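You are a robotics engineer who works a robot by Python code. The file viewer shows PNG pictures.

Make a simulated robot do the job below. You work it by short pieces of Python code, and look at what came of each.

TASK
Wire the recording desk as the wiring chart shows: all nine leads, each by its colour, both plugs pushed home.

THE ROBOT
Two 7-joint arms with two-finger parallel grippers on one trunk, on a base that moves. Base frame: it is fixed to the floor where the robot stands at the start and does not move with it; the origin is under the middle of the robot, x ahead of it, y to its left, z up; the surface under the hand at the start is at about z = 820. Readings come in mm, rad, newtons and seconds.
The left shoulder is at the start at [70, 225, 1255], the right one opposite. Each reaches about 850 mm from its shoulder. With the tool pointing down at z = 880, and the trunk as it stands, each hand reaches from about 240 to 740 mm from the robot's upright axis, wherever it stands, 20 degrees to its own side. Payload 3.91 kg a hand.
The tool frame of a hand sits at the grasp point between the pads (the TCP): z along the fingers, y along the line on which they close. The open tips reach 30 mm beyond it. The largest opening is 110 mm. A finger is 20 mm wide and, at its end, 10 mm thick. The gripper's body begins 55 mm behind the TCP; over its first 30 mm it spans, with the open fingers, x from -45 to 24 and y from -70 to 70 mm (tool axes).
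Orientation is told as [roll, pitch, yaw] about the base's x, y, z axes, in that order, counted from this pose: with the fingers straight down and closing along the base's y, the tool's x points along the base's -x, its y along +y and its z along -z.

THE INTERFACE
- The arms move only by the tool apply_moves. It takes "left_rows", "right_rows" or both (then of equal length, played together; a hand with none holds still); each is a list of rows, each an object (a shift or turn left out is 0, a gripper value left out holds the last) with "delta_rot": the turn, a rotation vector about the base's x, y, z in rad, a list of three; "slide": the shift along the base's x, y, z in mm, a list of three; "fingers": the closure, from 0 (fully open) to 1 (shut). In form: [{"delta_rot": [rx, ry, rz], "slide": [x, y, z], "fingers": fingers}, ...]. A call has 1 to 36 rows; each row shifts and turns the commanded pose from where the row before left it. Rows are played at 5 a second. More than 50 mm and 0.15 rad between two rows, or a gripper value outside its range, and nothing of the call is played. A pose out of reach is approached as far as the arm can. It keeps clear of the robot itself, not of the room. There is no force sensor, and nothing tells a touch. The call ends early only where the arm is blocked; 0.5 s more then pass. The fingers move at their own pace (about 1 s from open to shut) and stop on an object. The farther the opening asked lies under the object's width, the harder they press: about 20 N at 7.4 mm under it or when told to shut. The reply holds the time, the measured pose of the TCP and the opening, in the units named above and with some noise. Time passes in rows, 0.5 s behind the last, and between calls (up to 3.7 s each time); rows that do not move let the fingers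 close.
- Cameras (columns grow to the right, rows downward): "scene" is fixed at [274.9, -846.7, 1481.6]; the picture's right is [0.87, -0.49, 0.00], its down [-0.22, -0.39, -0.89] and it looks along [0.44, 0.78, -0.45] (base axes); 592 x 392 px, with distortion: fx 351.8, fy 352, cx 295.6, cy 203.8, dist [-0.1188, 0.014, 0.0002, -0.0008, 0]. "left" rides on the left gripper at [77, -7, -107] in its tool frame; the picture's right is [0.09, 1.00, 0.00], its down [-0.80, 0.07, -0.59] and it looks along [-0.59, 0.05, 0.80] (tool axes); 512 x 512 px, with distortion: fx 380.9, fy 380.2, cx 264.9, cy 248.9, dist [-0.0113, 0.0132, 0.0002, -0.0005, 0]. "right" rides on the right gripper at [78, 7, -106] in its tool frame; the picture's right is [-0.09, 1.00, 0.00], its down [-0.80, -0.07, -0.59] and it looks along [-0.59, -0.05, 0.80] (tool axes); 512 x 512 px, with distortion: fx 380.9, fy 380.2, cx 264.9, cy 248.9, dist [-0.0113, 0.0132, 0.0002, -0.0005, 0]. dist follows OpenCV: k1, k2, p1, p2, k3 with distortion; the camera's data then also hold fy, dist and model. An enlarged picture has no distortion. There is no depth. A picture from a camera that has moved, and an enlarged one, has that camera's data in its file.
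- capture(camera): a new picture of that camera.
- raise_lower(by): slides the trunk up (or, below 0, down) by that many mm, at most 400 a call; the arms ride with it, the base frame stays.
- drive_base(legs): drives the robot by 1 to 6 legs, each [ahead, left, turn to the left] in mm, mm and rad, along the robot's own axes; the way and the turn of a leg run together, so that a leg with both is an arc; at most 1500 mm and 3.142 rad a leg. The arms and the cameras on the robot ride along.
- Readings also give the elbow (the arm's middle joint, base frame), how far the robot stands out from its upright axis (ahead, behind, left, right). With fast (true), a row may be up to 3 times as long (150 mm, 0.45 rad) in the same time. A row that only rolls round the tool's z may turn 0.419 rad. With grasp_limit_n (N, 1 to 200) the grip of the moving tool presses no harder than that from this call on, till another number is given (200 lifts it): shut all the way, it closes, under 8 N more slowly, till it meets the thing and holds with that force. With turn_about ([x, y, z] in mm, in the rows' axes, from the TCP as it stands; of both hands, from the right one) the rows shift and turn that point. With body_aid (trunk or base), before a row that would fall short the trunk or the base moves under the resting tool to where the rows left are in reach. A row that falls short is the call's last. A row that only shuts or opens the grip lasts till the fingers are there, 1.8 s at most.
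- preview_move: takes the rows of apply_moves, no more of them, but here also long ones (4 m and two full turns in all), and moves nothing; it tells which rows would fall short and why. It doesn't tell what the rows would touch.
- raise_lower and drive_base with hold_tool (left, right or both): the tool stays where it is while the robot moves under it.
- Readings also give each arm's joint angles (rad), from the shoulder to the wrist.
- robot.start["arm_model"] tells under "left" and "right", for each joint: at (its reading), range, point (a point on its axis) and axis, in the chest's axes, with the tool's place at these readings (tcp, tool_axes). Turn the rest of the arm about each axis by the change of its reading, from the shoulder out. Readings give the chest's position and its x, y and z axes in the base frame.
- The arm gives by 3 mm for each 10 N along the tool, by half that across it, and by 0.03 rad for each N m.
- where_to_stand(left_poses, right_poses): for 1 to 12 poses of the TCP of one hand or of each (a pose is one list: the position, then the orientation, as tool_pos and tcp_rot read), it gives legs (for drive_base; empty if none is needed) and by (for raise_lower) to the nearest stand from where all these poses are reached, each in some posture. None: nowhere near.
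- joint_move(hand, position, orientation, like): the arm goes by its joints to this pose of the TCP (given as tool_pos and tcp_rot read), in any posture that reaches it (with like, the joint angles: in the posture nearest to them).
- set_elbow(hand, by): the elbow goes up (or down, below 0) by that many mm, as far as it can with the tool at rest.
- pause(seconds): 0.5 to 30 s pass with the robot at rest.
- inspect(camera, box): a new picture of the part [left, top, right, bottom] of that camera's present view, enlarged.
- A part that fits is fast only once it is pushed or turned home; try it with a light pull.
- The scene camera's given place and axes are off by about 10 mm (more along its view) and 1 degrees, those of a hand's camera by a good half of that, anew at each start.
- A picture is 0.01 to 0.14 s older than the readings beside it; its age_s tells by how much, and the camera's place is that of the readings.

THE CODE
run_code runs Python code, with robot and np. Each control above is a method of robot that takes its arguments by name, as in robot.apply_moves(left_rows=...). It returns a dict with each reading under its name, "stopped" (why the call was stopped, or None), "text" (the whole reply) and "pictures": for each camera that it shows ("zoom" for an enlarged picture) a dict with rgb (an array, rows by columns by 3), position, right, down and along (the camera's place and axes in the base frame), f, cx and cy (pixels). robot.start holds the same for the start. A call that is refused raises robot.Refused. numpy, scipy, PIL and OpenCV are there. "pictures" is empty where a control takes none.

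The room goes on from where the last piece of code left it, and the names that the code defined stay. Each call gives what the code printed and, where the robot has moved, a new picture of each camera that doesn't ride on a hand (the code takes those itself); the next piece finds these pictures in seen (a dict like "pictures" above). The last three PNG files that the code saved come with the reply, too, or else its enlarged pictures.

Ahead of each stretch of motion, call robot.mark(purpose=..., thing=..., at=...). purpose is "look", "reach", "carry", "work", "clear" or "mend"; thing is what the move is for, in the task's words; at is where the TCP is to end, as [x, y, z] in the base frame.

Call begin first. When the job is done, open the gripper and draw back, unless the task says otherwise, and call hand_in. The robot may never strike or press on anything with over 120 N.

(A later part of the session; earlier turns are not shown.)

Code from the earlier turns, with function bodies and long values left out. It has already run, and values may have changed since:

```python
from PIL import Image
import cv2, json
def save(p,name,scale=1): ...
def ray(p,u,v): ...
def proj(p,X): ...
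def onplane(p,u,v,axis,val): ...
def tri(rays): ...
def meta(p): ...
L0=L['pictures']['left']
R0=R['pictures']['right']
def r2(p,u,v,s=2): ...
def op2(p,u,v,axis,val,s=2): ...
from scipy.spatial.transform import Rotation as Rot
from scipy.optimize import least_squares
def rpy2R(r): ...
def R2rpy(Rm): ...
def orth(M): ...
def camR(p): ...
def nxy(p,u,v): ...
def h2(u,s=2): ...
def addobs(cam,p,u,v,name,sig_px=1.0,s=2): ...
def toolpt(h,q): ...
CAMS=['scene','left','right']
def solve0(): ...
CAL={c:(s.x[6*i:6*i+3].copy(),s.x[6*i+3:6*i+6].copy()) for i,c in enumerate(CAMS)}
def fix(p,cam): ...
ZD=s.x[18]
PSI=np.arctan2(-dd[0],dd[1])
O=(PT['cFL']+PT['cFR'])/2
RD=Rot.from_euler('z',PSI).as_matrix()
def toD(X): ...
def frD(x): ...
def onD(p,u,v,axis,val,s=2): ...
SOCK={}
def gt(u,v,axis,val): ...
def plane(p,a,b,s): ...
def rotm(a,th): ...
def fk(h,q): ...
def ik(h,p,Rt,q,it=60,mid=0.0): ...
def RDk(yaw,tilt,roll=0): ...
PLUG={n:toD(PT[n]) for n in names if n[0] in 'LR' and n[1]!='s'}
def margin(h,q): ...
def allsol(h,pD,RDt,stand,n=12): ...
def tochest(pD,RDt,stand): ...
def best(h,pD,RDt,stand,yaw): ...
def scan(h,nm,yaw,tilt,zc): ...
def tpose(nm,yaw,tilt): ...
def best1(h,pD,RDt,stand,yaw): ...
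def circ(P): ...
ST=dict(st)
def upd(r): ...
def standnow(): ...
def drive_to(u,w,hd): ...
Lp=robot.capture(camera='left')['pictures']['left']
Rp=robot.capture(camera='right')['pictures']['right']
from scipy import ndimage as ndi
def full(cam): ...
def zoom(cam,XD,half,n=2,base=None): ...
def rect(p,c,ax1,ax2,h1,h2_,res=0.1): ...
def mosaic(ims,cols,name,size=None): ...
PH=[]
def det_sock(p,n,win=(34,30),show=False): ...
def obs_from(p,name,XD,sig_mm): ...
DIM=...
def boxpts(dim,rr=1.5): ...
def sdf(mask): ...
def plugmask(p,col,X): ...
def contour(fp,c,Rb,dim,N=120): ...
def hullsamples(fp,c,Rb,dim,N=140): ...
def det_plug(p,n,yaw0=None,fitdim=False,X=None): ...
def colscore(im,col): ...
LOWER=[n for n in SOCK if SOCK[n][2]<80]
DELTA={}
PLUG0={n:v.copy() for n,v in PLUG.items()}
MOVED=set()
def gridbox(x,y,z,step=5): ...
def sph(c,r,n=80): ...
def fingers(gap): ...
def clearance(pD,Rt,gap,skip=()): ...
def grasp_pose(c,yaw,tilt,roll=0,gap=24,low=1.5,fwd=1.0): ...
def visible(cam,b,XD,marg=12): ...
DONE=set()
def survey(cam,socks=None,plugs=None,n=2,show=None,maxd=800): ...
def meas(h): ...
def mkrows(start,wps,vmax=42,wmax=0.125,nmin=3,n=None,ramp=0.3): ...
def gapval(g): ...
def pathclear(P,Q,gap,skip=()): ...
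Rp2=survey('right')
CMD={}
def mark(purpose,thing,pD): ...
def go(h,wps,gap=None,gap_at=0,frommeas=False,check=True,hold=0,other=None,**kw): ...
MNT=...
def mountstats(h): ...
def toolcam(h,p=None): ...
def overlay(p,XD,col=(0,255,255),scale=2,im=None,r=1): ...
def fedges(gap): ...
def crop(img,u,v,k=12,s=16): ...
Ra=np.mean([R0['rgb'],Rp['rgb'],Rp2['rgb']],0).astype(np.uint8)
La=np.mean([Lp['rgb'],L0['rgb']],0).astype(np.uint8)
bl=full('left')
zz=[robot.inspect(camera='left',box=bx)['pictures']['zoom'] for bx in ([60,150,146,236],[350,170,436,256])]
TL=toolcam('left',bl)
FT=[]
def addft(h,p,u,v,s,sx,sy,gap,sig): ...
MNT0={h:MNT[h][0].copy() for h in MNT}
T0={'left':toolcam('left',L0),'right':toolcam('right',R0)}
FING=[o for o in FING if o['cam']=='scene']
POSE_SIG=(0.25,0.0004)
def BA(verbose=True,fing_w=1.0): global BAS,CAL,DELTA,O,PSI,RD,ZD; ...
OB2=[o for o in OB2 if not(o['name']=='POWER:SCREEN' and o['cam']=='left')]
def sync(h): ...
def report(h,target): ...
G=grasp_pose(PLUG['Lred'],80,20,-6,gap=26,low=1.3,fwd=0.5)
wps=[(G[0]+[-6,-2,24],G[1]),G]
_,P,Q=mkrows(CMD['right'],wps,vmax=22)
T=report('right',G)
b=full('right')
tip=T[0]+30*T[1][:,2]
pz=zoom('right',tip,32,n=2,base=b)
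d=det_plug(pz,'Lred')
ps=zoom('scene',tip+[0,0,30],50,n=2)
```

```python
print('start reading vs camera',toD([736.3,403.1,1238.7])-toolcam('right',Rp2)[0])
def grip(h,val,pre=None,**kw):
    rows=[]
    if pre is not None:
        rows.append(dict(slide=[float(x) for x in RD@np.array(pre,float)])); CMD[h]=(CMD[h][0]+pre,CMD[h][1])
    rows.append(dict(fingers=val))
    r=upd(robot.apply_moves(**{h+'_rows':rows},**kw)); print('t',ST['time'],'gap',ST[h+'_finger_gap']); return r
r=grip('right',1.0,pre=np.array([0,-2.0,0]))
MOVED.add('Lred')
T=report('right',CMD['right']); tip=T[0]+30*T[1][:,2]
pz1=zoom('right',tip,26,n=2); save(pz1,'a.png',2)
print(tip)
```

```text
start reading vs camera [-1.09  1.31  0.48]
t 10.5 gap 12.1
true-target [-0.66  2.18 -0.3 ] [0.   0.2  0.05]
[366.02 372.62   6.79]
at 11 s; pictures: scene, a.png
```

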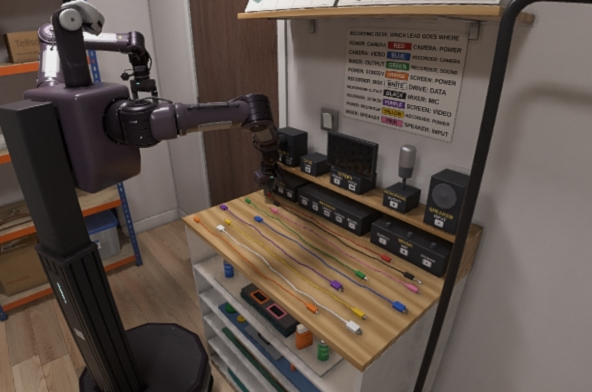

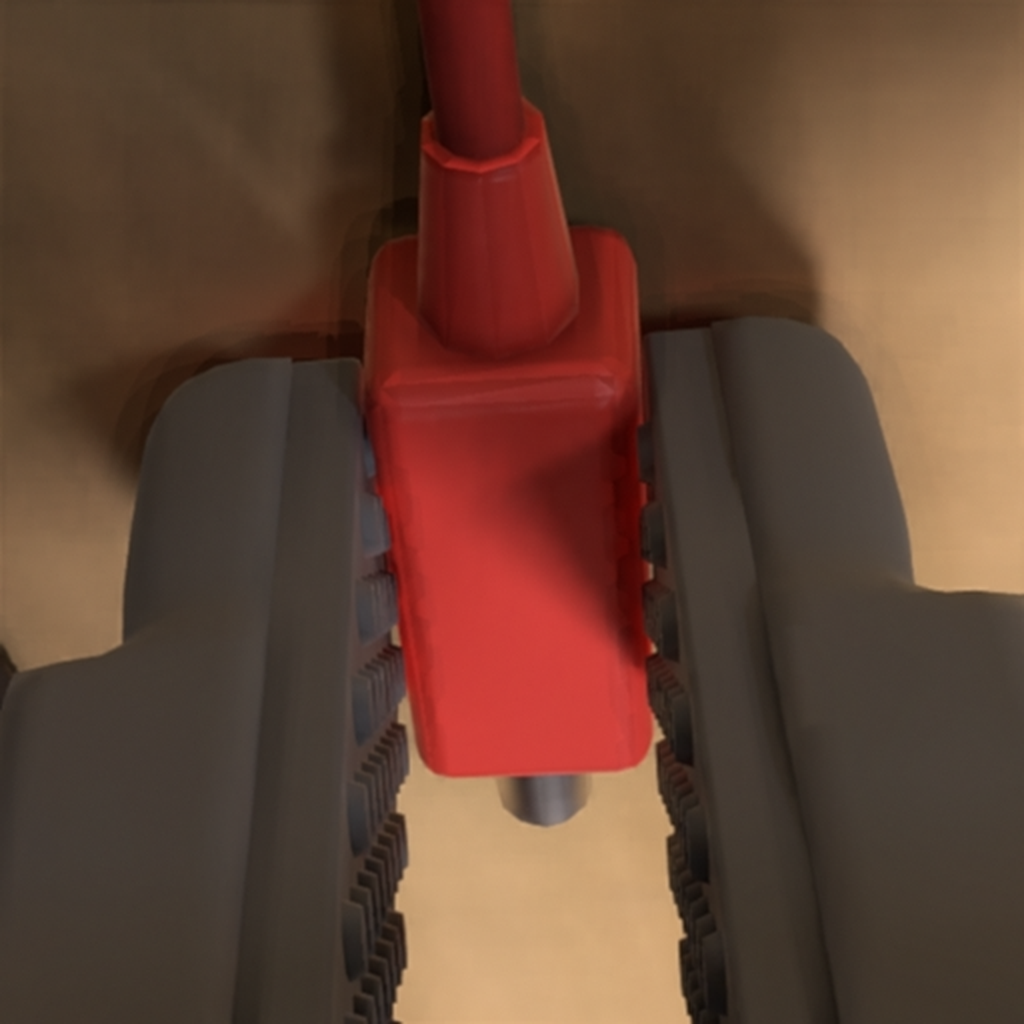

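```python
PIN={'red':(9,5.5,5.5),'orange':(9,5.5,5.5),'yellow':(9,5.5,5.5),'green':(14,3.5,3.5),'pink':(14,3.5,3.5),'black':(30,6.35,6.35),'blue':(9,14,4.5),'purple':(9,14,4.5),'white':(9,12,4.5)}
def plugwire(col):
    L_,W_,H_=DIM[col]; pl,pw,ph=PIN[col]; E=[]
    for x in(-L_/2,L_/2):
        for t in np.linspace(-1,1,9): E+=[(x,t*(W_/2-1.2),H_/2-.45),(x,t*(W_/2-1.2),-H_/2+.45)] if x<0 else [(x-.45,t*(W_/2-1.2),H_/2-.1)]
    for t in np.linspace(-1,1,14):
        for sy in(-1,1): E.append((t*(L_/2-1),sy*(W_/2-.3),H_/2-1))
    if pw==ph: E+=[(L_/2+pl-1.2,pw/2*np.cos(a)*.9,pw/2*np.sin(a)*.9) for a in np.linspace(0,np.pi,9)]
    else: E+=[(L_/2+pl-.6,t*pw/2,ph/2-.2) for t in np.linspace(-1,1,9)]
    E+=[(-L_/2-11.5,2.9*np.cos(a),2.9*np.sin(a)) for a in np.linspace(0,2*np.pi,14)]
    return np.array(E)
def inhand(h,col,prior,sig=(3,.4,.4,3,.5,.5),name='a.png',n=2,p=None):
    # prior: (c,R) of the plug in the tool frame; R columns: axis, side, up
    if p is None:
        b=full(h); T=toolcam(h,b); p=zoom(h,T[0]+T[1]@(prior[0]+3*prior[1][:,0]),28,n=n,base=b)
    T=toolcam(h,p); fp=fix(p,h); dim=np.array(DIM[col],float)
    m=ndi.binary_fill_holes(ndi.binary_opening(colscore2(p['rgb'],col)>0,iterations=1)); D=sdf(m); sc=p['f']/160
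    def pose(x):
        Rb=prior[1]@Rot.from_rotvec(np.radians(x[3:])).as_matrix(); return prior[0]+prior[1]@x[:3],Rb
    x=np.zeros(6)
    for it in range(3):
        c,Rb=pose(x); Sx=hullsamples(fp,T[0]+T[1]@c,T[1]@Rb,dim,N=200)*dim
        keep=~((Sx[:,0]<-12)&(np.abs(Sx[:,1])<4.6)); Sx=Sx[keep]
        wgt=np.where(np.abs(Sx[:,0])>12.5,1,0.25)
        def f(y):
            c,Rb=pose(y); uv=proj(fp,frD((Sx@Rb.T+c)@T[1].T+T[0])); e=ndi.map_coordinates(D,uv[:,::-1].T,order=1,mode='nearest')/sc
            fs=(1.5,.5,.25)[it]; e=np.sign(e)*fs*np.sqrt(np.log1p((e/fs)**2))
            return np.r_[e*wgt/0.6,y/np.array(sig)]
        so=least_squares(f,x,x_scale=[1,1,1,3,3,3],diff_step=None); x=so.x
    c,Rb=pose(x)
    if name: Image.fromarray(overlay(p,(plugwire(col)@Rb.T+c)@T[1].T+T[0],im=overlay(p,(Sx@Rb.T+c)@T[1].T+T[0],col=(255,255,0)),r=2)).save(name)
    print('inhand shift',x,'c',c,'med',np.median(np.abs(so.fun[:-6]*0.6/wgt)).round(2))
    return (c,Rb),p
def colscore2(im,col):
    if col=='red':
        im=ndi.gaussian_filter(im.astype(float),(0.7,0.7,0))+1; return np.minimum(0.40*im[...,0]-im[...,1],im[...,0]-60)
    return colscore(im,col)
def desk_prior(T,cD,tilt):
    ax=np.array([-np.cos(np.radians(tilt)),0,np.sin(np.radians(tilt))]); Rb=np.c_[ax,[0,1,0],np.cross(ax,[0,1,0])]
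    c=T[1].T@(cD-T[0]); c[1]=0; return c,Rb
T=sync('right')
pri=desk_prior(T,np.array([366.4,372.3,6.6]),20); print(pri)
HOLD={}
HOLD['right'],p1=inhand('right','red',pri,p=pz1)
```

```text
(array([ 0.31,  0.  , 30.13]), array([[-0.94,  0.  , -0.34],
       [ 0.  ,  1.  ,  0.  ],
       [ 0.34,  0.  , -0.94]]))
inhand shift [ 0.33  0.26 -0.26  1.68  0.22 -0.03] c [ 0.09  0.26 30.49] med 0.1
at 11 s; pictures: a.png
```

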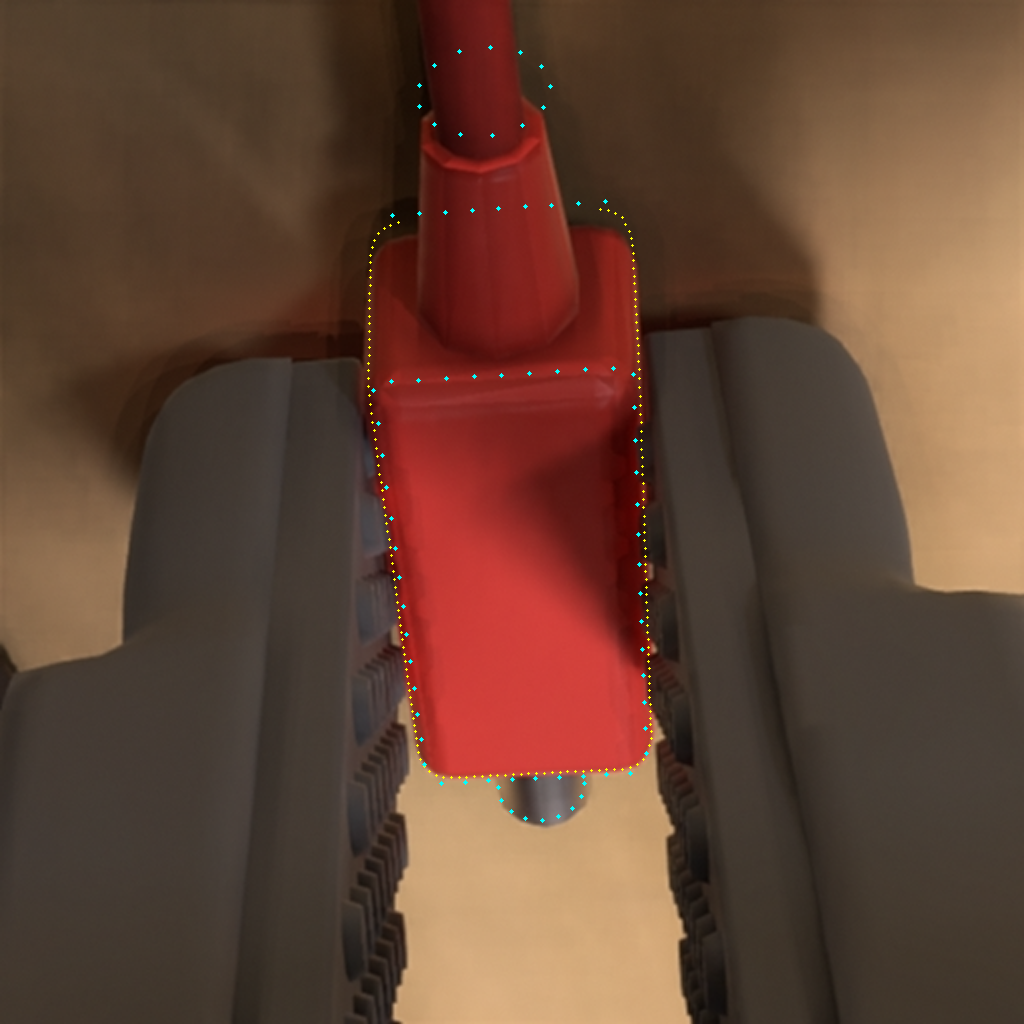

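```python
def fitdims(p,n,c0,yaw0,L_=30.0,rr=1.5,mask=None):
    fp=fix(p,p['cam']); m=ndi.binary_fill_holes(colscore2(p['rgb'],n[1:])>0) if mask is None else mask; D=sdf(m); sc=p['f']/np.linalg.norm(frD(c0)-fp['position'])
    x=np.r_[c0[:2],np.radians(yaw0),12.6,12]
    for it in range(3):
        dm=np.r_[L_,x[3:]]; Sx=hullsamples(fp,np.r_[x[:2],x[4]/2],rotm([0,0,1],x[2]),dm,N=200); Sx=Sx[~((Sx[:,0]<-.4)&(np.abs(Sx[:,1])<.3))]
        def f(y):
            uv=proj(fp,frD((Sx*np.r_[L_,y[3:]])@rotm([0,0,1],y[2]).T+np.r_[y[:2],y[4]/2])); return ndi.map_coordinates(D,uv[:,::-1].T,order=1,mode='nearest')/sc
        so=least_squares(f,x,loss='cauchy',f_scale=(1,.5,.3)[it],x_scale=[1,1,.05,1,1]); x=so.x
    print(x[:2],np.degrees(x[2]),x[3:],np.median(np.abs(so.fun)))
    return overlay(p,(Sx*np.r_[L_,x[3:]])@rotm([0,0,1],x[2]).T+np.r_[x[:2],x[4]/2],scale=1.5),m
im,m=fitdims(pz,'Lred',np.array([366,373,6.]),89)
mosaic([im,cv2.resize((m[...,None]*np.array([255,255,255])).astype(np.uint8),(768,768))],2,'a.png')
for n,p in PH:
    if n!='Lblack':
        m=plugmask(p,n[1:],PLUG[n])[0]; print(n,end=' '); d=det_plug(p,n,fitdim=True); print(d['dim'])
```

```text
[366.21 373.76] 88.57706145890253 [12.4 11.1] 0.07961274825472439
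Lred [29.7  12.42]
Lpink [29.75 12.73]
Lgreen [29.92 12.59]
Lblue [29.3  19.56]
Lpurple [29.19 19.74]
at 11 s; pictures: a.png
```

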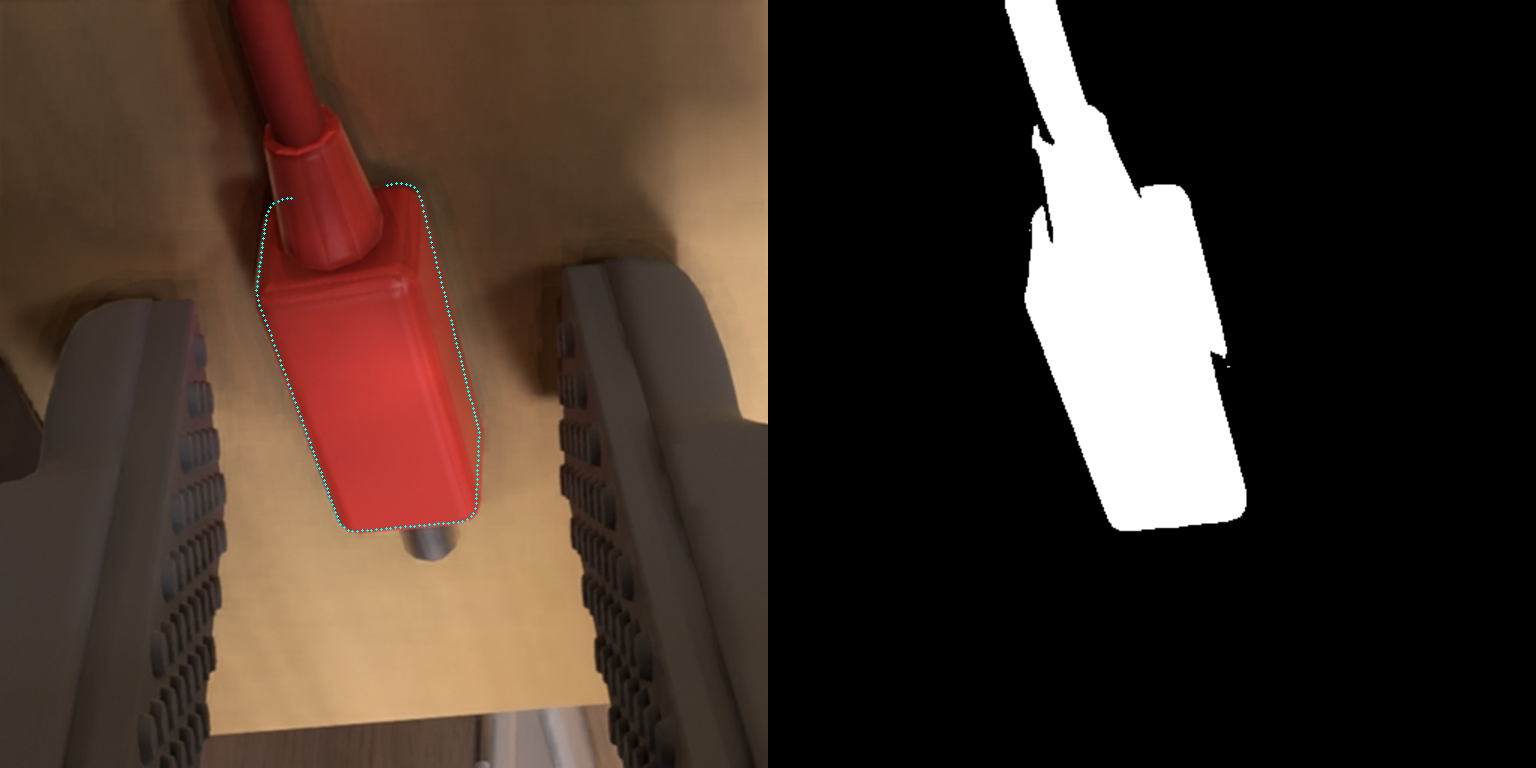

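```python
for c in DIM: DIM[c]=[29.6,19.7,11.3] if c in('blue','purple','white') else [29.8,12.5,11.3]
HOLD['right'],p1=inhand('right','red',pri,p=pz1,name=None)
def ins_pose(h,sock,back,hold=None,off=(0,0),level=True):
    # tool pose that puts the plug's front face 'back' mm before the socket plate, axis along +u
    c,Rb=hold or HOLD[h]
    Rt=Rb.T.copy()
    cD=SOCK[sock]+[-15-back,off[0],off[1]]
    return cD-Rt@c,Rt
def settle(t=0.5): return upd(robot.pause(seconds=t))
# keep roll and yaw of the hold at zero (the pads square the plug)
def square(hold):
    c,Rb=hold; ax=Rb[:,0].copy(); ax[1]=0; ax/=np.linalg.norm(ax); return c,np.c_[ax,[0,1,0],np.cross(ax,[0,1,0])]
HOLD['right']=square(HOLD['right'])
PRE=ins_pose('right','POWER:CAMERA',21)
def tip_pose(tip,yaw,tilt,roll=0):
    Rt=RDk(yaw,tilt,roll); return np.array(tip,float)-30*Rt[:,2],Rt
wps=[tip_pose([358,374,24],62,20,-4),PRE]
_,P,Q=mkrows(CMD['right'],wps); print(pathclear(P,Q,13,skip=('desk',)), (P+30*Q[:,:,2]).round().tolist())
mark('carry','red lead, plug to POWER: CAMERA',ins_pose('right','POWER:CAMERA',0)[0])
r=go('right',wps,hold=2)
T=report('right',PRE)
b=survey('right',plugs=[]); save(b,'r.png',2)
H2,p2=inhand('right','red',HOLD['right'],sig=(.7,.4,.7,3,2,.5))
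ps=zoom('scene',[330,300,30],130,n=2); save(ps,'b.png',2)
```

```text
inhand shift [ 0.69  0.26 -0.14  1.78  0.17  0.01] c [-0.28  0.26 30.51] med 0.08
(('body:power', 6.9), 0) [[366.0, 373.0, 7.0], [366.0, 373.0, 8.0], [365.0, 373.0, 10.0], [363.0, 373.0, 14.0], [360.0, 374.0, 19.0], [358.0, 374.0, 24.0], [356.0, 375.0, 29.0], [356.0, 375.0, 32.0], [356.0, 376.0, 34.0], [356.0, 377.0, 35.0], [358.0, 377.0, 35.0], [359.0, 378.0, 34.0], [361.0, 379.0, 33.0], [362.0, 379.0, 32.0], [363.0, 379.0, 31.0], [363.0, 380.0, 31.0], [364.0, 380.0, 30.0]]
right 18 rows t 14.3 err [-0.99  0.8   1.97] [-0.38 -0.11 -0.05] gap 12.1 q [ 1.5   0.59 -1.88  1.35 -1.06 -0.31  2.67]
true-target [-1.73 -0.69 -0.88] [-0.31 -0.12 -0.11]
right [('POWER:CAMERA', None), ('POWER:SCREEN', [0.12, -2.64]), ('POWER:RECORDER', [-0.37, -2.64])]
inhand shift [ 0.3  -0.09 -0.23  1.85  1.74  0.3 ] c [-0.49  0.17 30.83] med 0.15
at 14 s; pictures: scene, r.png, a.png, b.png
```

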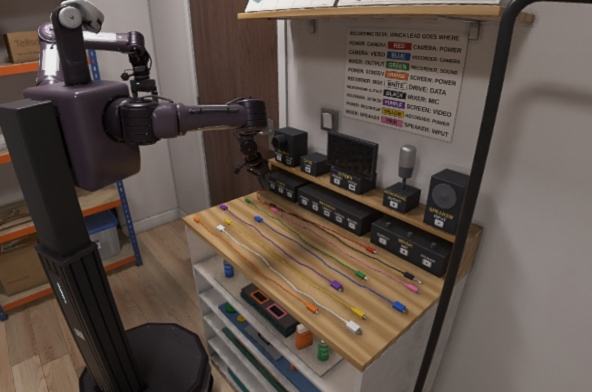

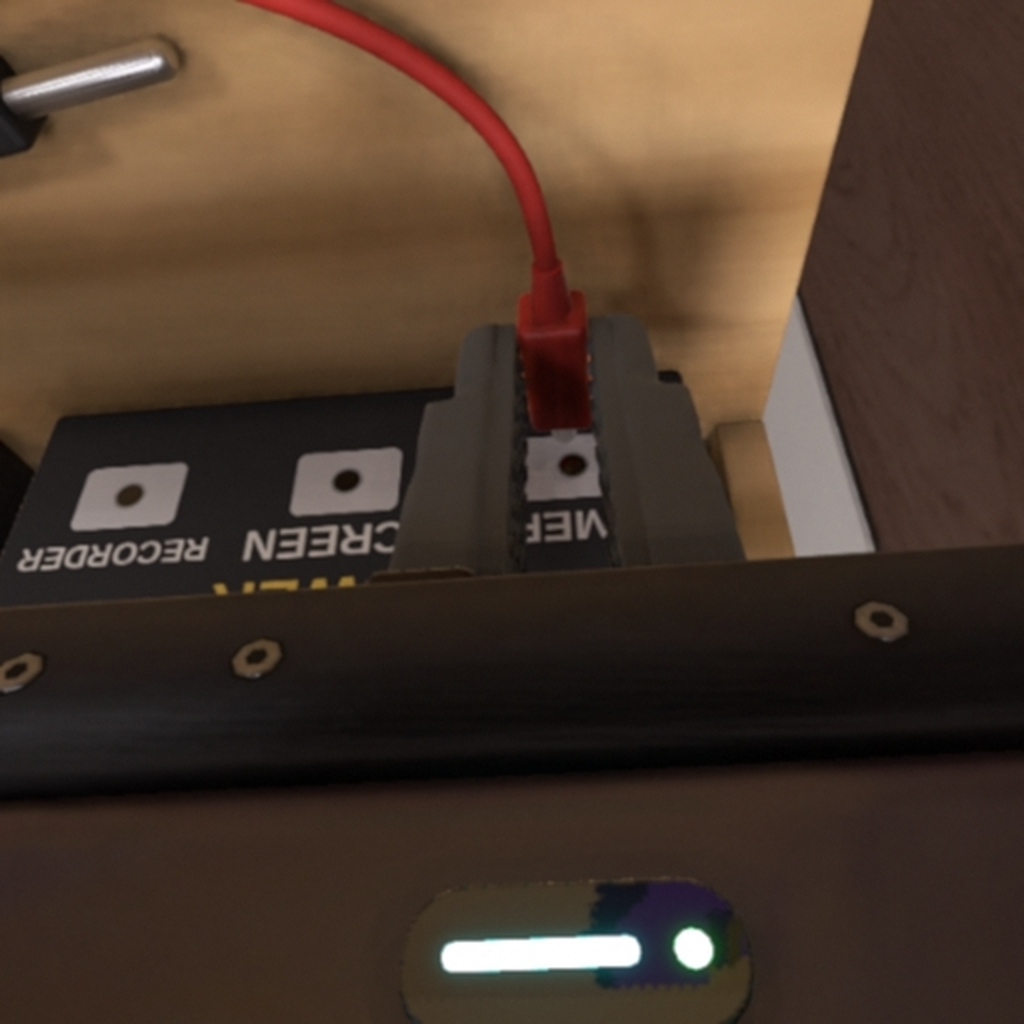

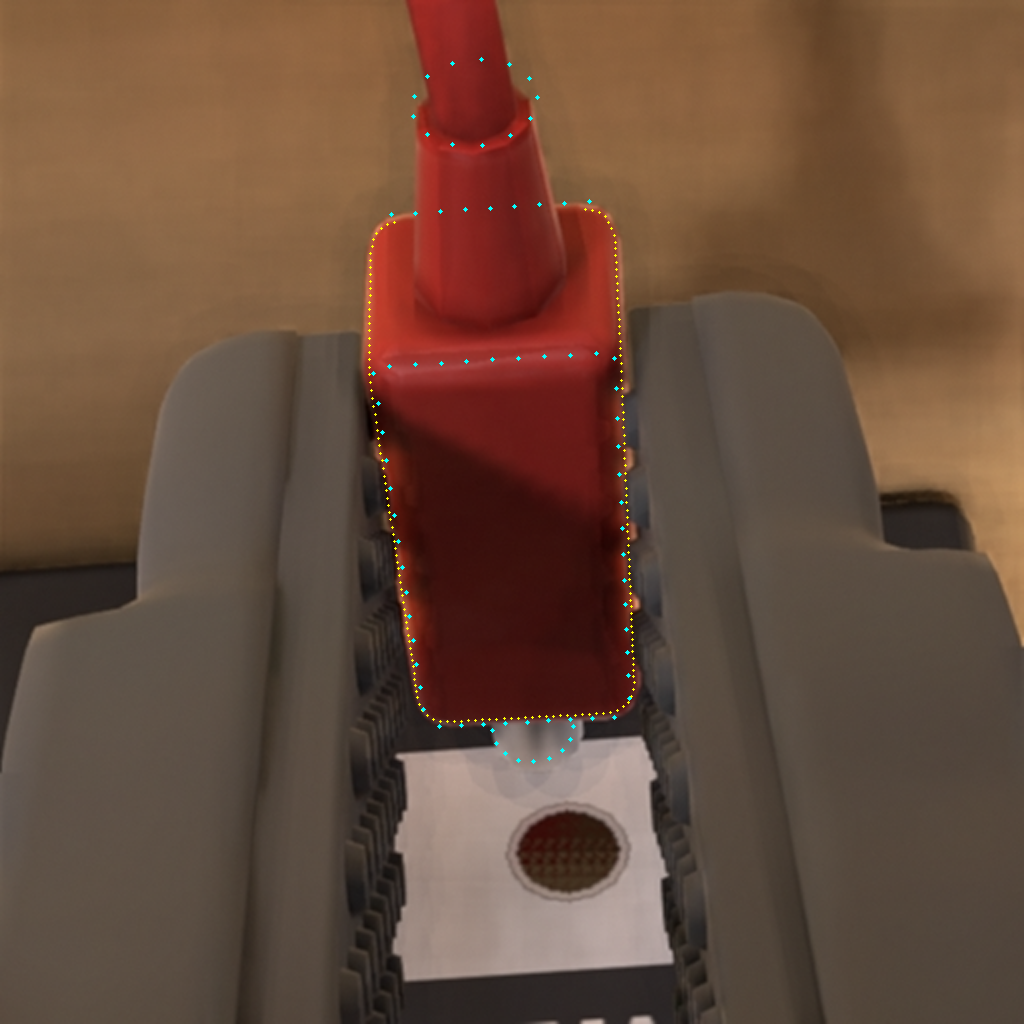

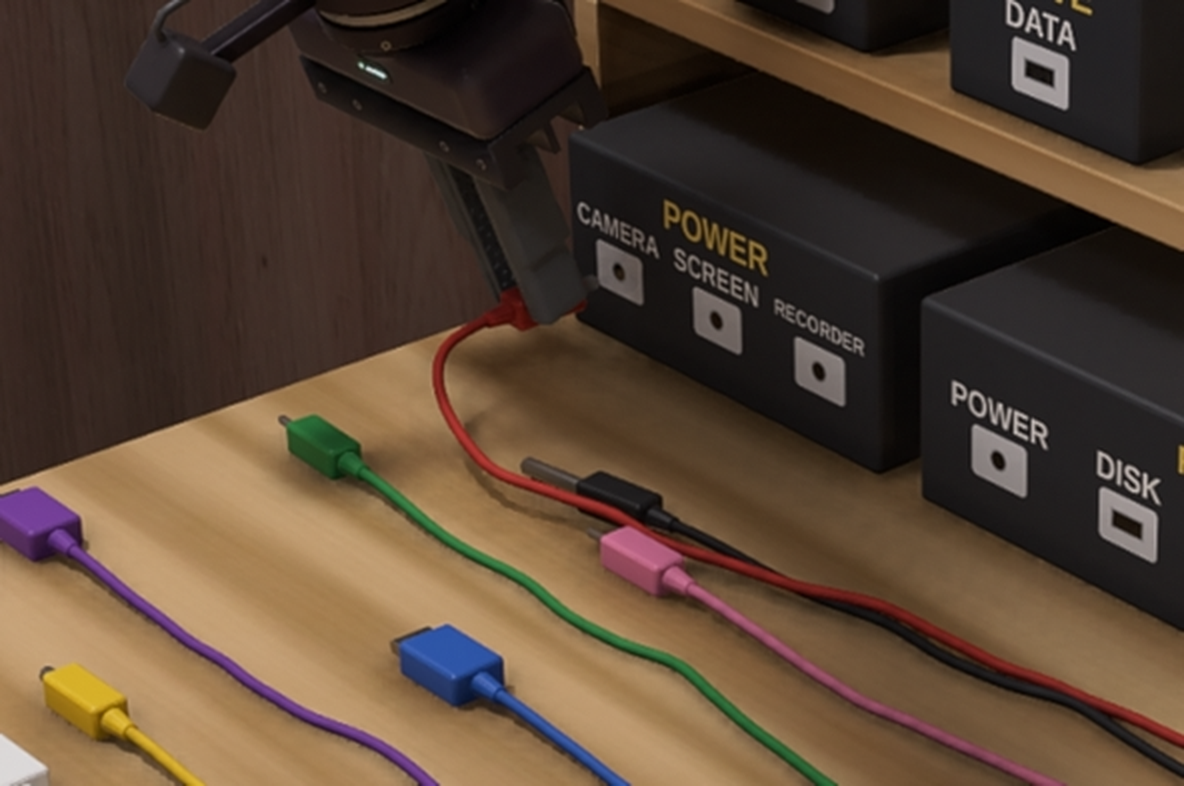

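```python
def probe():
    b=full('right'); T=toolcam('right',b); m=meas('right')
    p=zoom('right',SOCK['POWER:SCREEN'],24,n=1,base=b); d=det_sock(p,'POWER:SCREEN',win=(22,17))
    uv=proj(b,[frD(d['plate'])]); q=nxy(p,*proj(fix(p,'right'),frD(d['plate']))[0])
    print(ST['time'],'read',m[0]-PRE[0],'cam',T[0]-PRE[0],np.degrees(Rot.from_matrix(T[1]@PRE[1].T).as_rotvec()),'sock',d['plate'][1:]-SOCK['POWER:SCREEN'][1:],'img(mm)',q*185,'chest',ST['chest position'],ST['robot x, y, heading'])
probe()
for i in range(4): settle(); probe()
```

```text
14.3 read [-0.99  0.8   1.97] cam [-1.73 -0.69 -0.88] [-0.31 -0.12 -0.11] sock [ 0.12 -2.64] img(mm) [-44.5   -4.12] chest [180.1, 263.0, 1256.2] [176.4, 262.3, 0.564]
14.8 read [-1.14  1.04  1.87] cam [-1.8  -0.47 -0.99] [-0.32 -0.11 -0.05] sock [ 0.08 -2.49] img(mm) [-44.82  -3.88] chest [180.2, 263.0, 1256.2] [176.4, 262.3, 0.564]
15.3 read [-1.05  1.01  1.87] cam [-1.8  -0.46 -0.99] [-0.32 -0.11 -0.05] sock [ 0.1  -2.56] img(mm) [-44.8   -3.95] chest [180.2, 263.0, 1256.2] [176.4, 262.3, 0.564]
15.8 read [-1.05  1.01  1.97] cam [-1.8  -0.47 -0.98] [-0.32 -0.12 -0.05] sock [ 0.13 -2.63] img(mm) [-44.76  -4.02] chest [180.2, 263.0, 1256.2] [176.4, 262.3, 0.564]
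16.3 read [-1.07  0.92  1.87] cam [-1.8  -0.47 -0.98] [-0.32 -0.12 -0.05] sock [ 0.13 -2.61] img(mm) [-44.75  -3.99] chest [180.2, 263.0, 1256.2] [176.4, 262.3, 0.564]
at 16 s; pictures: scene, 291_zoom.png, 294_zoom.png, 297_zoom.png
```

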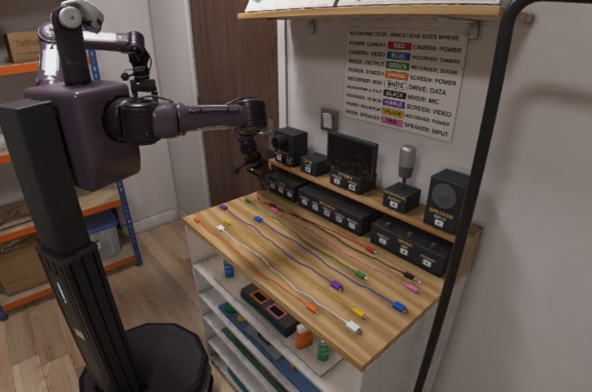

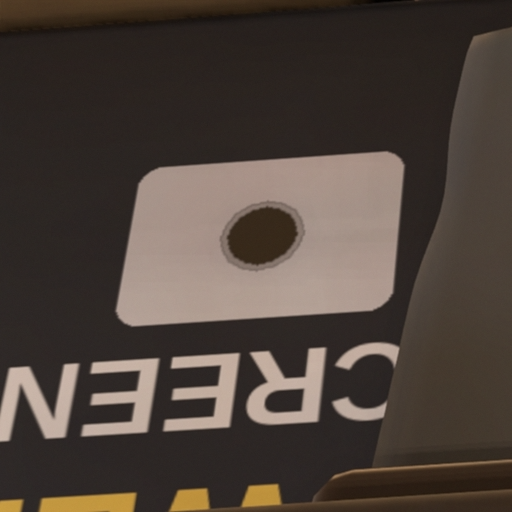

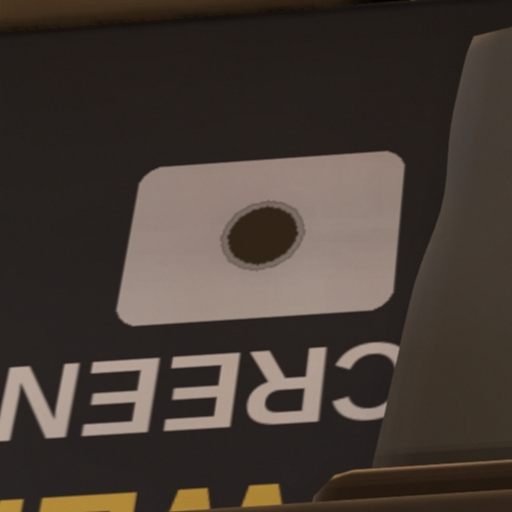

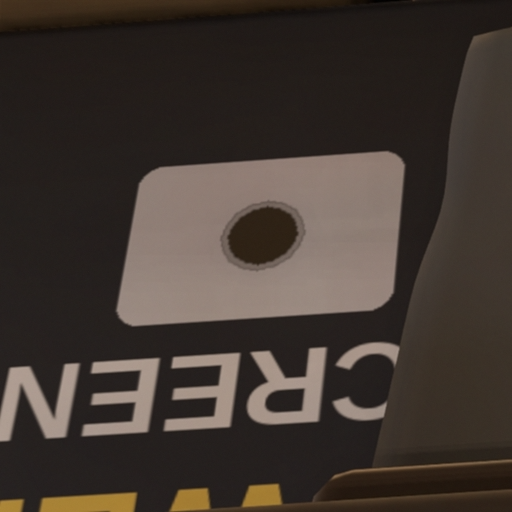

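```python
import inspect as _insp
POSE_SIG=(0.65,0.0008)
def prior_center(o):
    h=o['cam']
    if o.get('tool') is None: return np.zeros(6)
    Rt=rpy2R(o['tool'][1]); t2=o['tool'][0]+Rt@MNT[h][0]; R2=Rt@MNT[h][1]
    return np.r_[(t2-o['t'])/2,Rot.from_matrix(o['R'].T@R2).as_rotvec()/2]
def BA(verbose=True,fing_w=0.6):
    global CAL,O,PSI,RD,ZD,BAS,DELTA
    names=sorted({o['name'] for o in OB2}); vo={(o['cam'],o['time']):o for o in OB2 if o['cam']!='scene'}; views=sorted(vo)
    V0=np.array([prior_center(vo[v]) for v in views])
    ni={n:i for i,n in enumerate(names)}; vi={v:i for i,v in enumerate(views)}
    P0=np.array([SOCK[n] if n in SOCK else PLUG0[n] for n in names]); nP=len(names); nV=len(views); K=33
    ci=np.array([CAMS.index(o['cam']) for o in OB2]); pi=np.array([ni[o['name']] for o in OB2]); vv=np.array([vi.get((o['cam'],o['time']),nV) for o in OB2])
    T=np.array([o['t'] for o in OB2]); Rr=np.array([o['R'] for o in OB2]); XY=np.array([o['xy'] for o in OB2]); SG=np.array([o['sig'] for o in OB2])
    isS=np.array([n in SOCK for n in names]); isL=np.array([n in LOWER for n in names])
    fi=np.array([CAMS.index(o['cam']) for o in FT]); fM=np.array([MNT[o['cam']][1] for o in FT]); f0=np.array([MNT0[o['cam']] for o in FT]); fs=np.array([[o['sx'],o['sy'],o['gap']/2,o['sig'],*o['xy']] for o in FT])
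    def res(x):
        cal=x[:18].reshape(3,6); zd,dpsi,uL,uU,zL,zU=x[18:24]; dm=np.vstack([np.zeros(3),x[24:27],x[27:30]]); xc,yc,zc=x[30:33]
        P=x[K:K+3*nP].reshape(-1,3); V=np.vstack([x[K+3*nP:].reshape(-1,6),np.zeros(6)])
        dR=Rot.from_rotvec(cal[:,3:]).as_matrix(); vR=Rot.from_rotvec(V[:,3:]).as_matrix()
        c=np.einsum('nji,nj->ni',Rr,frD(P)[pi]-T-V[vv,:3]); c=np.einsum('nji,nj->ni',vR[vv],c)-cal[ci,:3]; c=np.einsum('nji,nj->ni',dR[ci],c)
        r=[((c[:,:2]/c[:,2:]-XY)/SG[:,None]).ravel()]
        q=np.c_[fs[:,0]*xc,fs[:,1]*(fs[:,2]+yc),np.full(len(fs),zc)]; c=np.einsum('nji,nj->ni',dR[fi],np.einsum('nji,nj->ni',fM,q-f0-dm[fi])-cal[fi,:3]); r.append(((c[:,:2]/c[:,2:]-fs[:,4:])/fs[:,3:4]).ravel())
        for o in FING:
            c=dR[0].T@(o['R'].T@(o['known']-o['t'])-cal[0,:3]); r.append((c[:2]/c[2]-o['xy'])/o['sig']*fing_w)
        r.append((cal/np.array([[10,10,15,.017,.017,.017],[6]*3+[.01]*3,[6]*3+[.01]*3])).ravel())
        r.append(x[24:30]/0.5); r.append((x[30:33]-[9.4,0.8,29.5])/[.4,.3,.3])
        r.append(((V[:-1]-V0)/np.r_[[POSE_SIG[0]]*3,[POSE_SIG[1]]*3]).ravel())
        r.append((P[~isS,2]-zd-6)/0.15)
        r.append((P[isS,0]+dpsi*P[isS,1]-np.where(isL,uL,uU)[isS])/0.15); r.append((P[isS,2]-np.where(isL,zL,zU)[isS])/0.1)
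        return np.concatenate(r)
    x0=np.r_[np.ravel([np.r_[CAL[c][0],CAL[c][1]] for c in CAMS]),0,0,400,435,30,150,np.zeros(6),9.4,.8,29.5,P0.ravel(),np.ravel([DELTA.get(v,V0[i]) for i,v in enumerate(views)])]
    so=least_squares(res,x0,x_scale='jac',loss='soft_l1',f_scale=2.0,max_nfev=10); BAS=so
    sd=np.sqrt(np.diag(np.linalg.inv(so.jac.T@so.jac))); x=so.x
    CAL={c:(x[6*i:6*i+3].copy(),x[6*i+3:6*i+6].copy()) for i,c in enumerate(CAMS)}
    MNT['left'][0]=MNT0['left']+x[24:27]; MNT['right'][0]=MNT0['right']+x[27:30]
    PB=frD(x[K:K+3*nP].reshape(-1,3)); oldP={n:frD(v) for n,v in PLUG.items()}; old0={n:frD(v) for n,v in PLUG0.items()}; oldC={h:(frD(v[0]),RD@v[1]) for h,v in CMD.items()}
    O=O+RD@[x[20]-400,0,x[18]]; ZD=O[2]; PSI+=x[19]; RD=Rot.from_euler('z',PSI).as_matrix()
    for n in PLUG: PLUG[n]=toD(oldP[n])
    for n in PLUG0: PLUG0[n]=toD(old0[n])
    for h in oldC: CMD[h]=(toD(oldC[h][0]),RD.T@oldC[h][1])
    for n,X in zip(names,PB):
        if n in SOCK: SOCK[n]=toD(X)
        else:
            PLUG0[n]=toD(X)
            if n in PLUG and n not in MOVED: PLUG[n]=toD(X)
    DELTA={v:x[K+3*nP+6*i:K+6+3*nP+6*i] for i,v in enumerate(views)}
    e=np.linalg.norm(so.fun[:2*len(OB2)].reshape(-1,2),axis=1)
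    if verbose:
        for i,c in enumerate(CAMS): print(c,x[6*i:6*i+3],np.degrees(x[6*i+3:6*i+6]),'+-',sd[6*i:6*i+3],np.degrees(sd[6*i+3:6*i+6]))
        print('mount',x[24:30],'finger',x[30:33],'ft res',np.abs(so.fun[2*len(OB2):2*len(OB2)+2*len(FT)]).max().round(1))
        for i,v in list(enumerate(views))[-8:]: print(v,'true-picture',DELTA[v][:3]@RD,'true-reading',(DELTA[v][:3]-2*V0[i,:3])@RD,np.degrees(DELTA[v][3:]))
    print('ZD %.2f+-%.2f psi %.3f+-%.3f uU %.2f zL %.2f zU %.2f'%(ZD,sd[18],np.degrees(PSI),np.degrees(sd[19]),x[21]-x[20]+400,x[22]-x[18],x[23]-x[18]),'O',O,'sd uL',sd[20].round(2),'rms',np.sqrt(np.mean(e**2)/2).round(2),len(OB2),'worst',[(OB2[i]['name'],OB2[i]['cam'],OB2[i]['time'],round(float(e[i]),1)) for i in np.argsort(-e)[:2]])
HOLE={}
for n in SOCK:
    HOLE[n]=(15.2,5.7) if n in('RECORDER:CAMERA','RECORDER:SCREEN','CAMERA:VIDEO','SCREEN:VIDEO') else (13.2,5.7) if n in('RECORDER:DISK','DRIVE:DATA') else (7.5,7.5) if n in('MIXER:MIC','MICROPHONE:OUTPUT') else (4.6,4.6) if n in('RECORDER:SOUND','MIXER:OUTPUT','MIXER:SPEAKER','SPEAKER:INPUT') else (6.6,6.6)
def det_hole(p,n):
    res=0.05; c0=SOCK[n]+[0.35,0,0]; im,a,b=rect(p,c0,(0,-1,0),(0,0,-1),13,10,res)
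    g=ndi.gaussian_filter(im.astype(float).min(2),2); hw,hh=HOLE[n]; A0=hw*hh*(np.pi/4 if hw==hh else 1)
    pl=np.percentile(g,85); dk=np.percentile(g,2); best=None
    for fr in (0.35,0.25,0.17):
        lab,k=ndi.label(ndi.binary_opening(g<dk+fr*(pl-dk),iterations=4))
        for i in range(1,k+1):
            m=ndi.binary_fill_holes(lab==i); ys,xs=np.nonzero(m); A=m.sum()*res*res
            if m[0].any() or m[-1].any() or m[:,0].any() or m[:,-1].any(): continue
            w_=(xs.max()-xs.min()+1)*res; h_=(ys.max()-ys.min()+1)*res
            if 0.75*A0<A<1.3*A0 and abs(w_-hw)<1.2 and abs(h_-hh)<1.2: best=(xs.mean(),ys.mean(),w_,h_)
        if best: break
    if not best: return None
    return dict(plate=SOCK[n]+[0,-(a[0]+best[0]*res),-(b[0]+best[1]*res)],wh=best[2:])
p=zoom('right',SOCK['POWER:CAMERA'],20,n=2); d=det_hole(p,'POWER:CAMERA'); print(d,SOCK['POWER:CAMERA'])
OB2=[o for o in OB2 if o['time']!=14.3]
OB2.append(obs_from(p,'POWER:CAMERA',d['plate'],0.12)); survey('right',plugs=[])
BA()
def truetool(h,p):
    V=DELTA[(h,p['time'])]; q=dict(p); q['position']=np.array(p['position'])+V[:3]; q['right'],q['down'],q['along']=(camR(p)@Rot.from_rotvec(V[3:]).as_matrix()).T
    return toolcam(h,q)
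T=truetool('right',p); c,Rb=H2
print('plug centre',T[0]+T[1]@c-SOCK['POWER:CAMERA'],'axis',T[1]@Rb[:,0],'pin tip',T[0]+T[1]@(c+24*Rb[:,0])-SOCK['POWER:CAMERA'])
c,Rb=HOLD['right']
print('plug centre',T[0]+T[1]@c-SOCK['POWER:CAMERA'],'axis',T[1]@Rb[:,0],'pin tip',T[0]+T[1]@(c+24*Rb[:,0])-SOCK['POWER:CAMERA'])
```

```text
{'plate': array([400.01, 380.64,  27.  ]), 'wh': (np.float64(6.800000000000001), np.float64(6.6000000000000005))} [400.01 379.94  29.97]
right [('POWER:CAMERA', None), ('POWER:SCREEN', [0.13, -2.61]), ('POWER:RECORDER', [-0.35, -2.6])]
scene [-4.25  8.52 16.41] [-0.64 -0.13  0.12] +- [1.68 1.23 1.72] [0.05 0.07 0.06]
left [8.04 1.14 1.86] [ 0.12 -0.24 -0.34] +- [0.75 0.71 0.62] [0.12 0.13 0.07]
right [-4.28  8.22  4.79] [-0.19 -0.36  0.03] +- [0.5  0.57 0.58] [0.08 0.08 0.06]
mount [ 0.09  0.13 -0.1   0.04 -0.06  0.12] finger [ 9.51  0.8  29.5 ] ft res 1.1
('left', 0.0) true-picture [ 0.64 -0.51  0.29] true-reading [-0.37  0.13 -0.63] [-0.   -0.02  0.01]
('right', 0.0) true-picture [-0.42  0.32  0.14] true-reading [-0.07 -0.33 -0.21] [-0.05 -0.01 -0.08]
('right', 2.6) true-picture [-0.36  0.73  0.77] true-reading [-0.51 -0.22 -0.87] [ 0.02  0.02 -0.03]
('right', 4.6) true-picture [-0.13  0.69  0.63] true-reading [ 0.86 -0.43  0.12] [-0.01  0.05 -0.01]
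('right', 8.3) true-picture [-0.93  0.53  0.24] true-reading [ 0.82 -0.7  -1.02] [-0.04 -0.05  0.  ]
('right', 16.3) true-picture [0.78 0.35 1.88] true-reading [ 0.05 -1.1  -0.97] [-0.01 -0.02 -0.  ]
ZD 818.93+-0.82 psi 12.197+-0.075 uU 435.08 zL 29.87 zU 149.83 O [547.29 -48.73 818.93] sd uL 0.71 rms 0.3 82 worst [('POWER:CAMERA', 'right', 16.3, 1.2), ('CAMERA:POWER', 'scene', 2.6, 1.1)]
plug centre [-36.14  -1.39   0.77] axis [ 1.    0.   -0.03] pin tip [-12.15  -1.3    0.1 ]
plug centre [-36.44  -1.3    1.  ] axis [ 1. -0.  0.] pin tip [-12.44  -1.34   1.06]
at 16 s; pictures: 306_zoom.png, 307_zoom.png, 308_zoom.png
```

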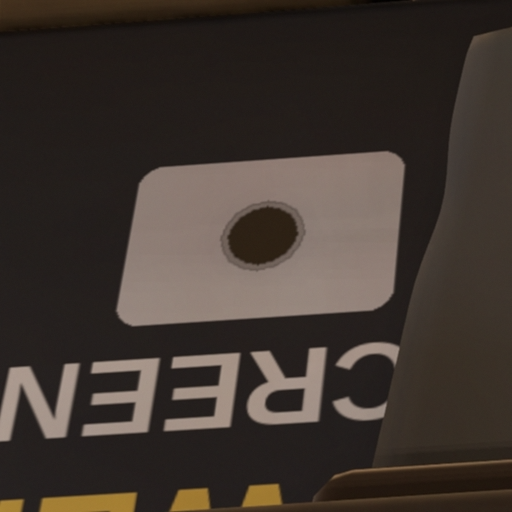

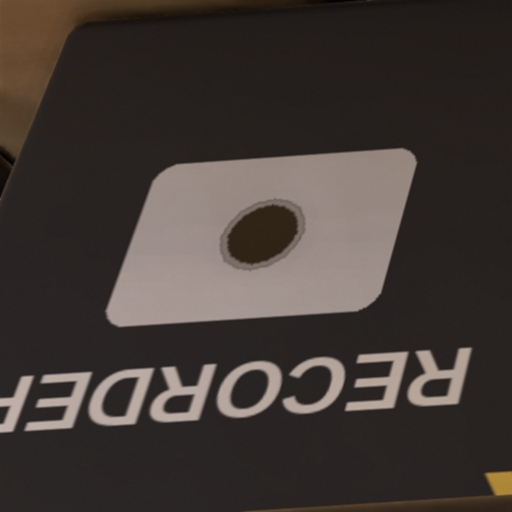

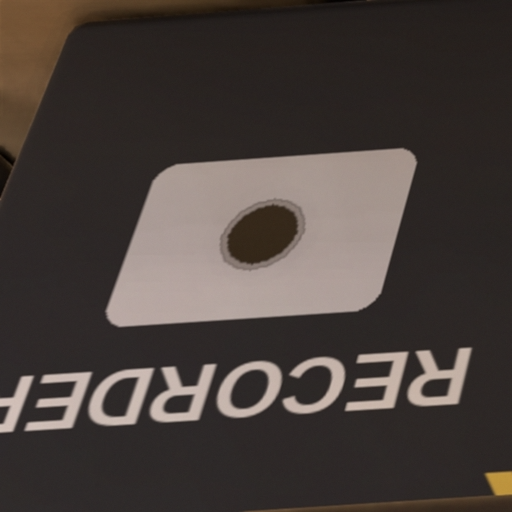

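```python
def rel(h,steps,fingers=None,**kw):
    rows=[dict(slide=[float(x) for x in RD@np.array(d,float)]) for d in steps]
    if fingers:
        for i,f in fingers.items(): rows[i]['fingers']=f
    r=upd(robot.apply_moves(**{h+'_rows':rows},**kw)); CMD[h]=(CMD[h][0]+np.sum(steps,0),CMD[h][1]); print('t',ST['time'],'gap',ST[h+'_finger_gap'],'read-cmd',meas(h)[0]-CMD[h][0]); return r
def locate(h,target=None,socks=None,n=2,maxd=420,quiet=False):
    b=full(h); obs=[]; out=[]
    for nm in (socks if socks is not None else [k for k in SOCK if k not in DONE]):
        dist=np.linalg.norm(frD(SOCK[nm])-b['position'])
        if not visible(h,b,SOCK[nm]) or dist>maxd or (SOCK[nm][0]-toD(b['position'])[0])/dist<0.25: continue
        p=zoom(h,SOCK[nm],24,n=n,base=b); d=det_sock(p,nm,win=(22,17)); sg=0.08+dist/5000
        if d is None or abs(d['wh'][0]-26.42)>0.45 or abs(d['wh'][1]-18.45)>0.4 or np.linalg.norm(d['hole']-d['plate'])>1.3:
            d=det_hole(p,nm); sg+=0.06
            if d is None: out.append((nm,None)); continue
        obs.append(obs_from(p,nm,d['plate'],sg))
    v=dict(cam=h,t=np.array(b['position']),R=camR(b),tool=(np.array(ST[h+'_tool_pos']),np.array(ST[h+'_tcp_rot']))); V0=prior_center(v)
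    dt,dr=CAL[h]; dR=Rot.from_rotvec(dr).as_matrix()
    def f(V):
        r=[(V-V0)/np.r_[[POSE_SIG[0]]*3,[POSE_SIG[1]]*3]]
        for o in obs:
            c=dR.T@(Rot.from_rotvec(V[3:]).as_matrix().T@(o['R'].T@(frD(SOCK[o['name']])-o['t']-V[:3]))-dt); r.append((c[:2]/c[2]-o['xy'])/o['sig'])
        return np.concatenate(r)
    so=least_squares(f,V0,x_scale=[1,1,1,.001,.001,.001],loss='soft_l1',f_scale=2.); DELTA[(h,ST['time'])]=so.x
    b['time']=ST['time']; b['cam']=h; T=truetool(h,b); sd=np.sqrt(np.diag(RD.T@np.linalg.inv(so.jac.T@so.jac)[:3,:3]@RD))
    good=[o for i,o in enumerate(obs) if np.linalg.norm(so.fun[6+2*i:8+2*i])<5]
    OB2[:]=[o for o in OB2 if not(o['cam']==h and o['time']==ST['time'] and o['name'] in SOCK)]+good
    if not quiet: print('locate',[(o['name'],so.fun[6+2*i:8+2*i].round(1).tolist()) for i,o in enumerate(obs)],out,'shift',(so.x-V0)[:3]@RD,'sd',sd,'true-cmd',T[0]-CMD[h][0] if h in CMD else None)
    return T,b
def plugstate(h,T,hold,sock,col):
    c,Rb=hold; front=T[0]+T[1]@(c+15*Rb[:,0])-SOCK[sock]; tip=T[0]+T[1]@(c+(15+PIN[col][0])*Rb[:,0])-SOCK[sock]; A_=T[1]@Rb
    print('front',front,'pin tip',tip,'yaw %.1f pitch(up) %.1f roll %.1f'%(np.degrees(A_[1,0]),np.degrees(A_[2,0]),np.degrees(A_[2,1]))); return front,tip
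HOLD['right']=square(H2)
mark('work','red lead, plug into POWER: CAMERA',ins_pose('right','POWER:CAMERA',0)[0])
r=rel('right',[(4,1.3,-0.3),(6,0,0),(5,0,0),(4,0,0),(3,0,0),(1.3,0,0)])
T,b=locate('right')
H3,p3=inhand('right','red',HOLD['right'],sig=(1.5,.4,.5,3,2,.5))
plugstate('right',T,H3,'POWER:CAMERA','red')
ps=zoom('scene',SOCK['POWER:CAMERA']-[20,0,0],40,n=3); save(ps,'b.png',2)
```

```text
t 17.9 gap 12.0 read-cmd [-4.06  0.34  2.37]
locate [('POWER:SCREEN', [-0.3, 0.1]), ('POWER:RECORDER', [0.2, -0.2])] [('POWER:CAMERA', None)] shift [-0.05 -0.18 -0.5 ] sd [0.32 0.24 0.28] true-cmd [-4.51 -0.25  1.09]
inhand shift [ 0.14 -0.02 -0.19  1.21  0.14  0.22] c [-0.55  0.14 31.05] med 0.22
front [-1.56 -0.   -0.16] pin tip [ 7.43  0.03 -0.51] yaw 0.2 pitch(up) -2.2 roll 0.8
at 18 s; pictures: scene, a.png, b.png
```

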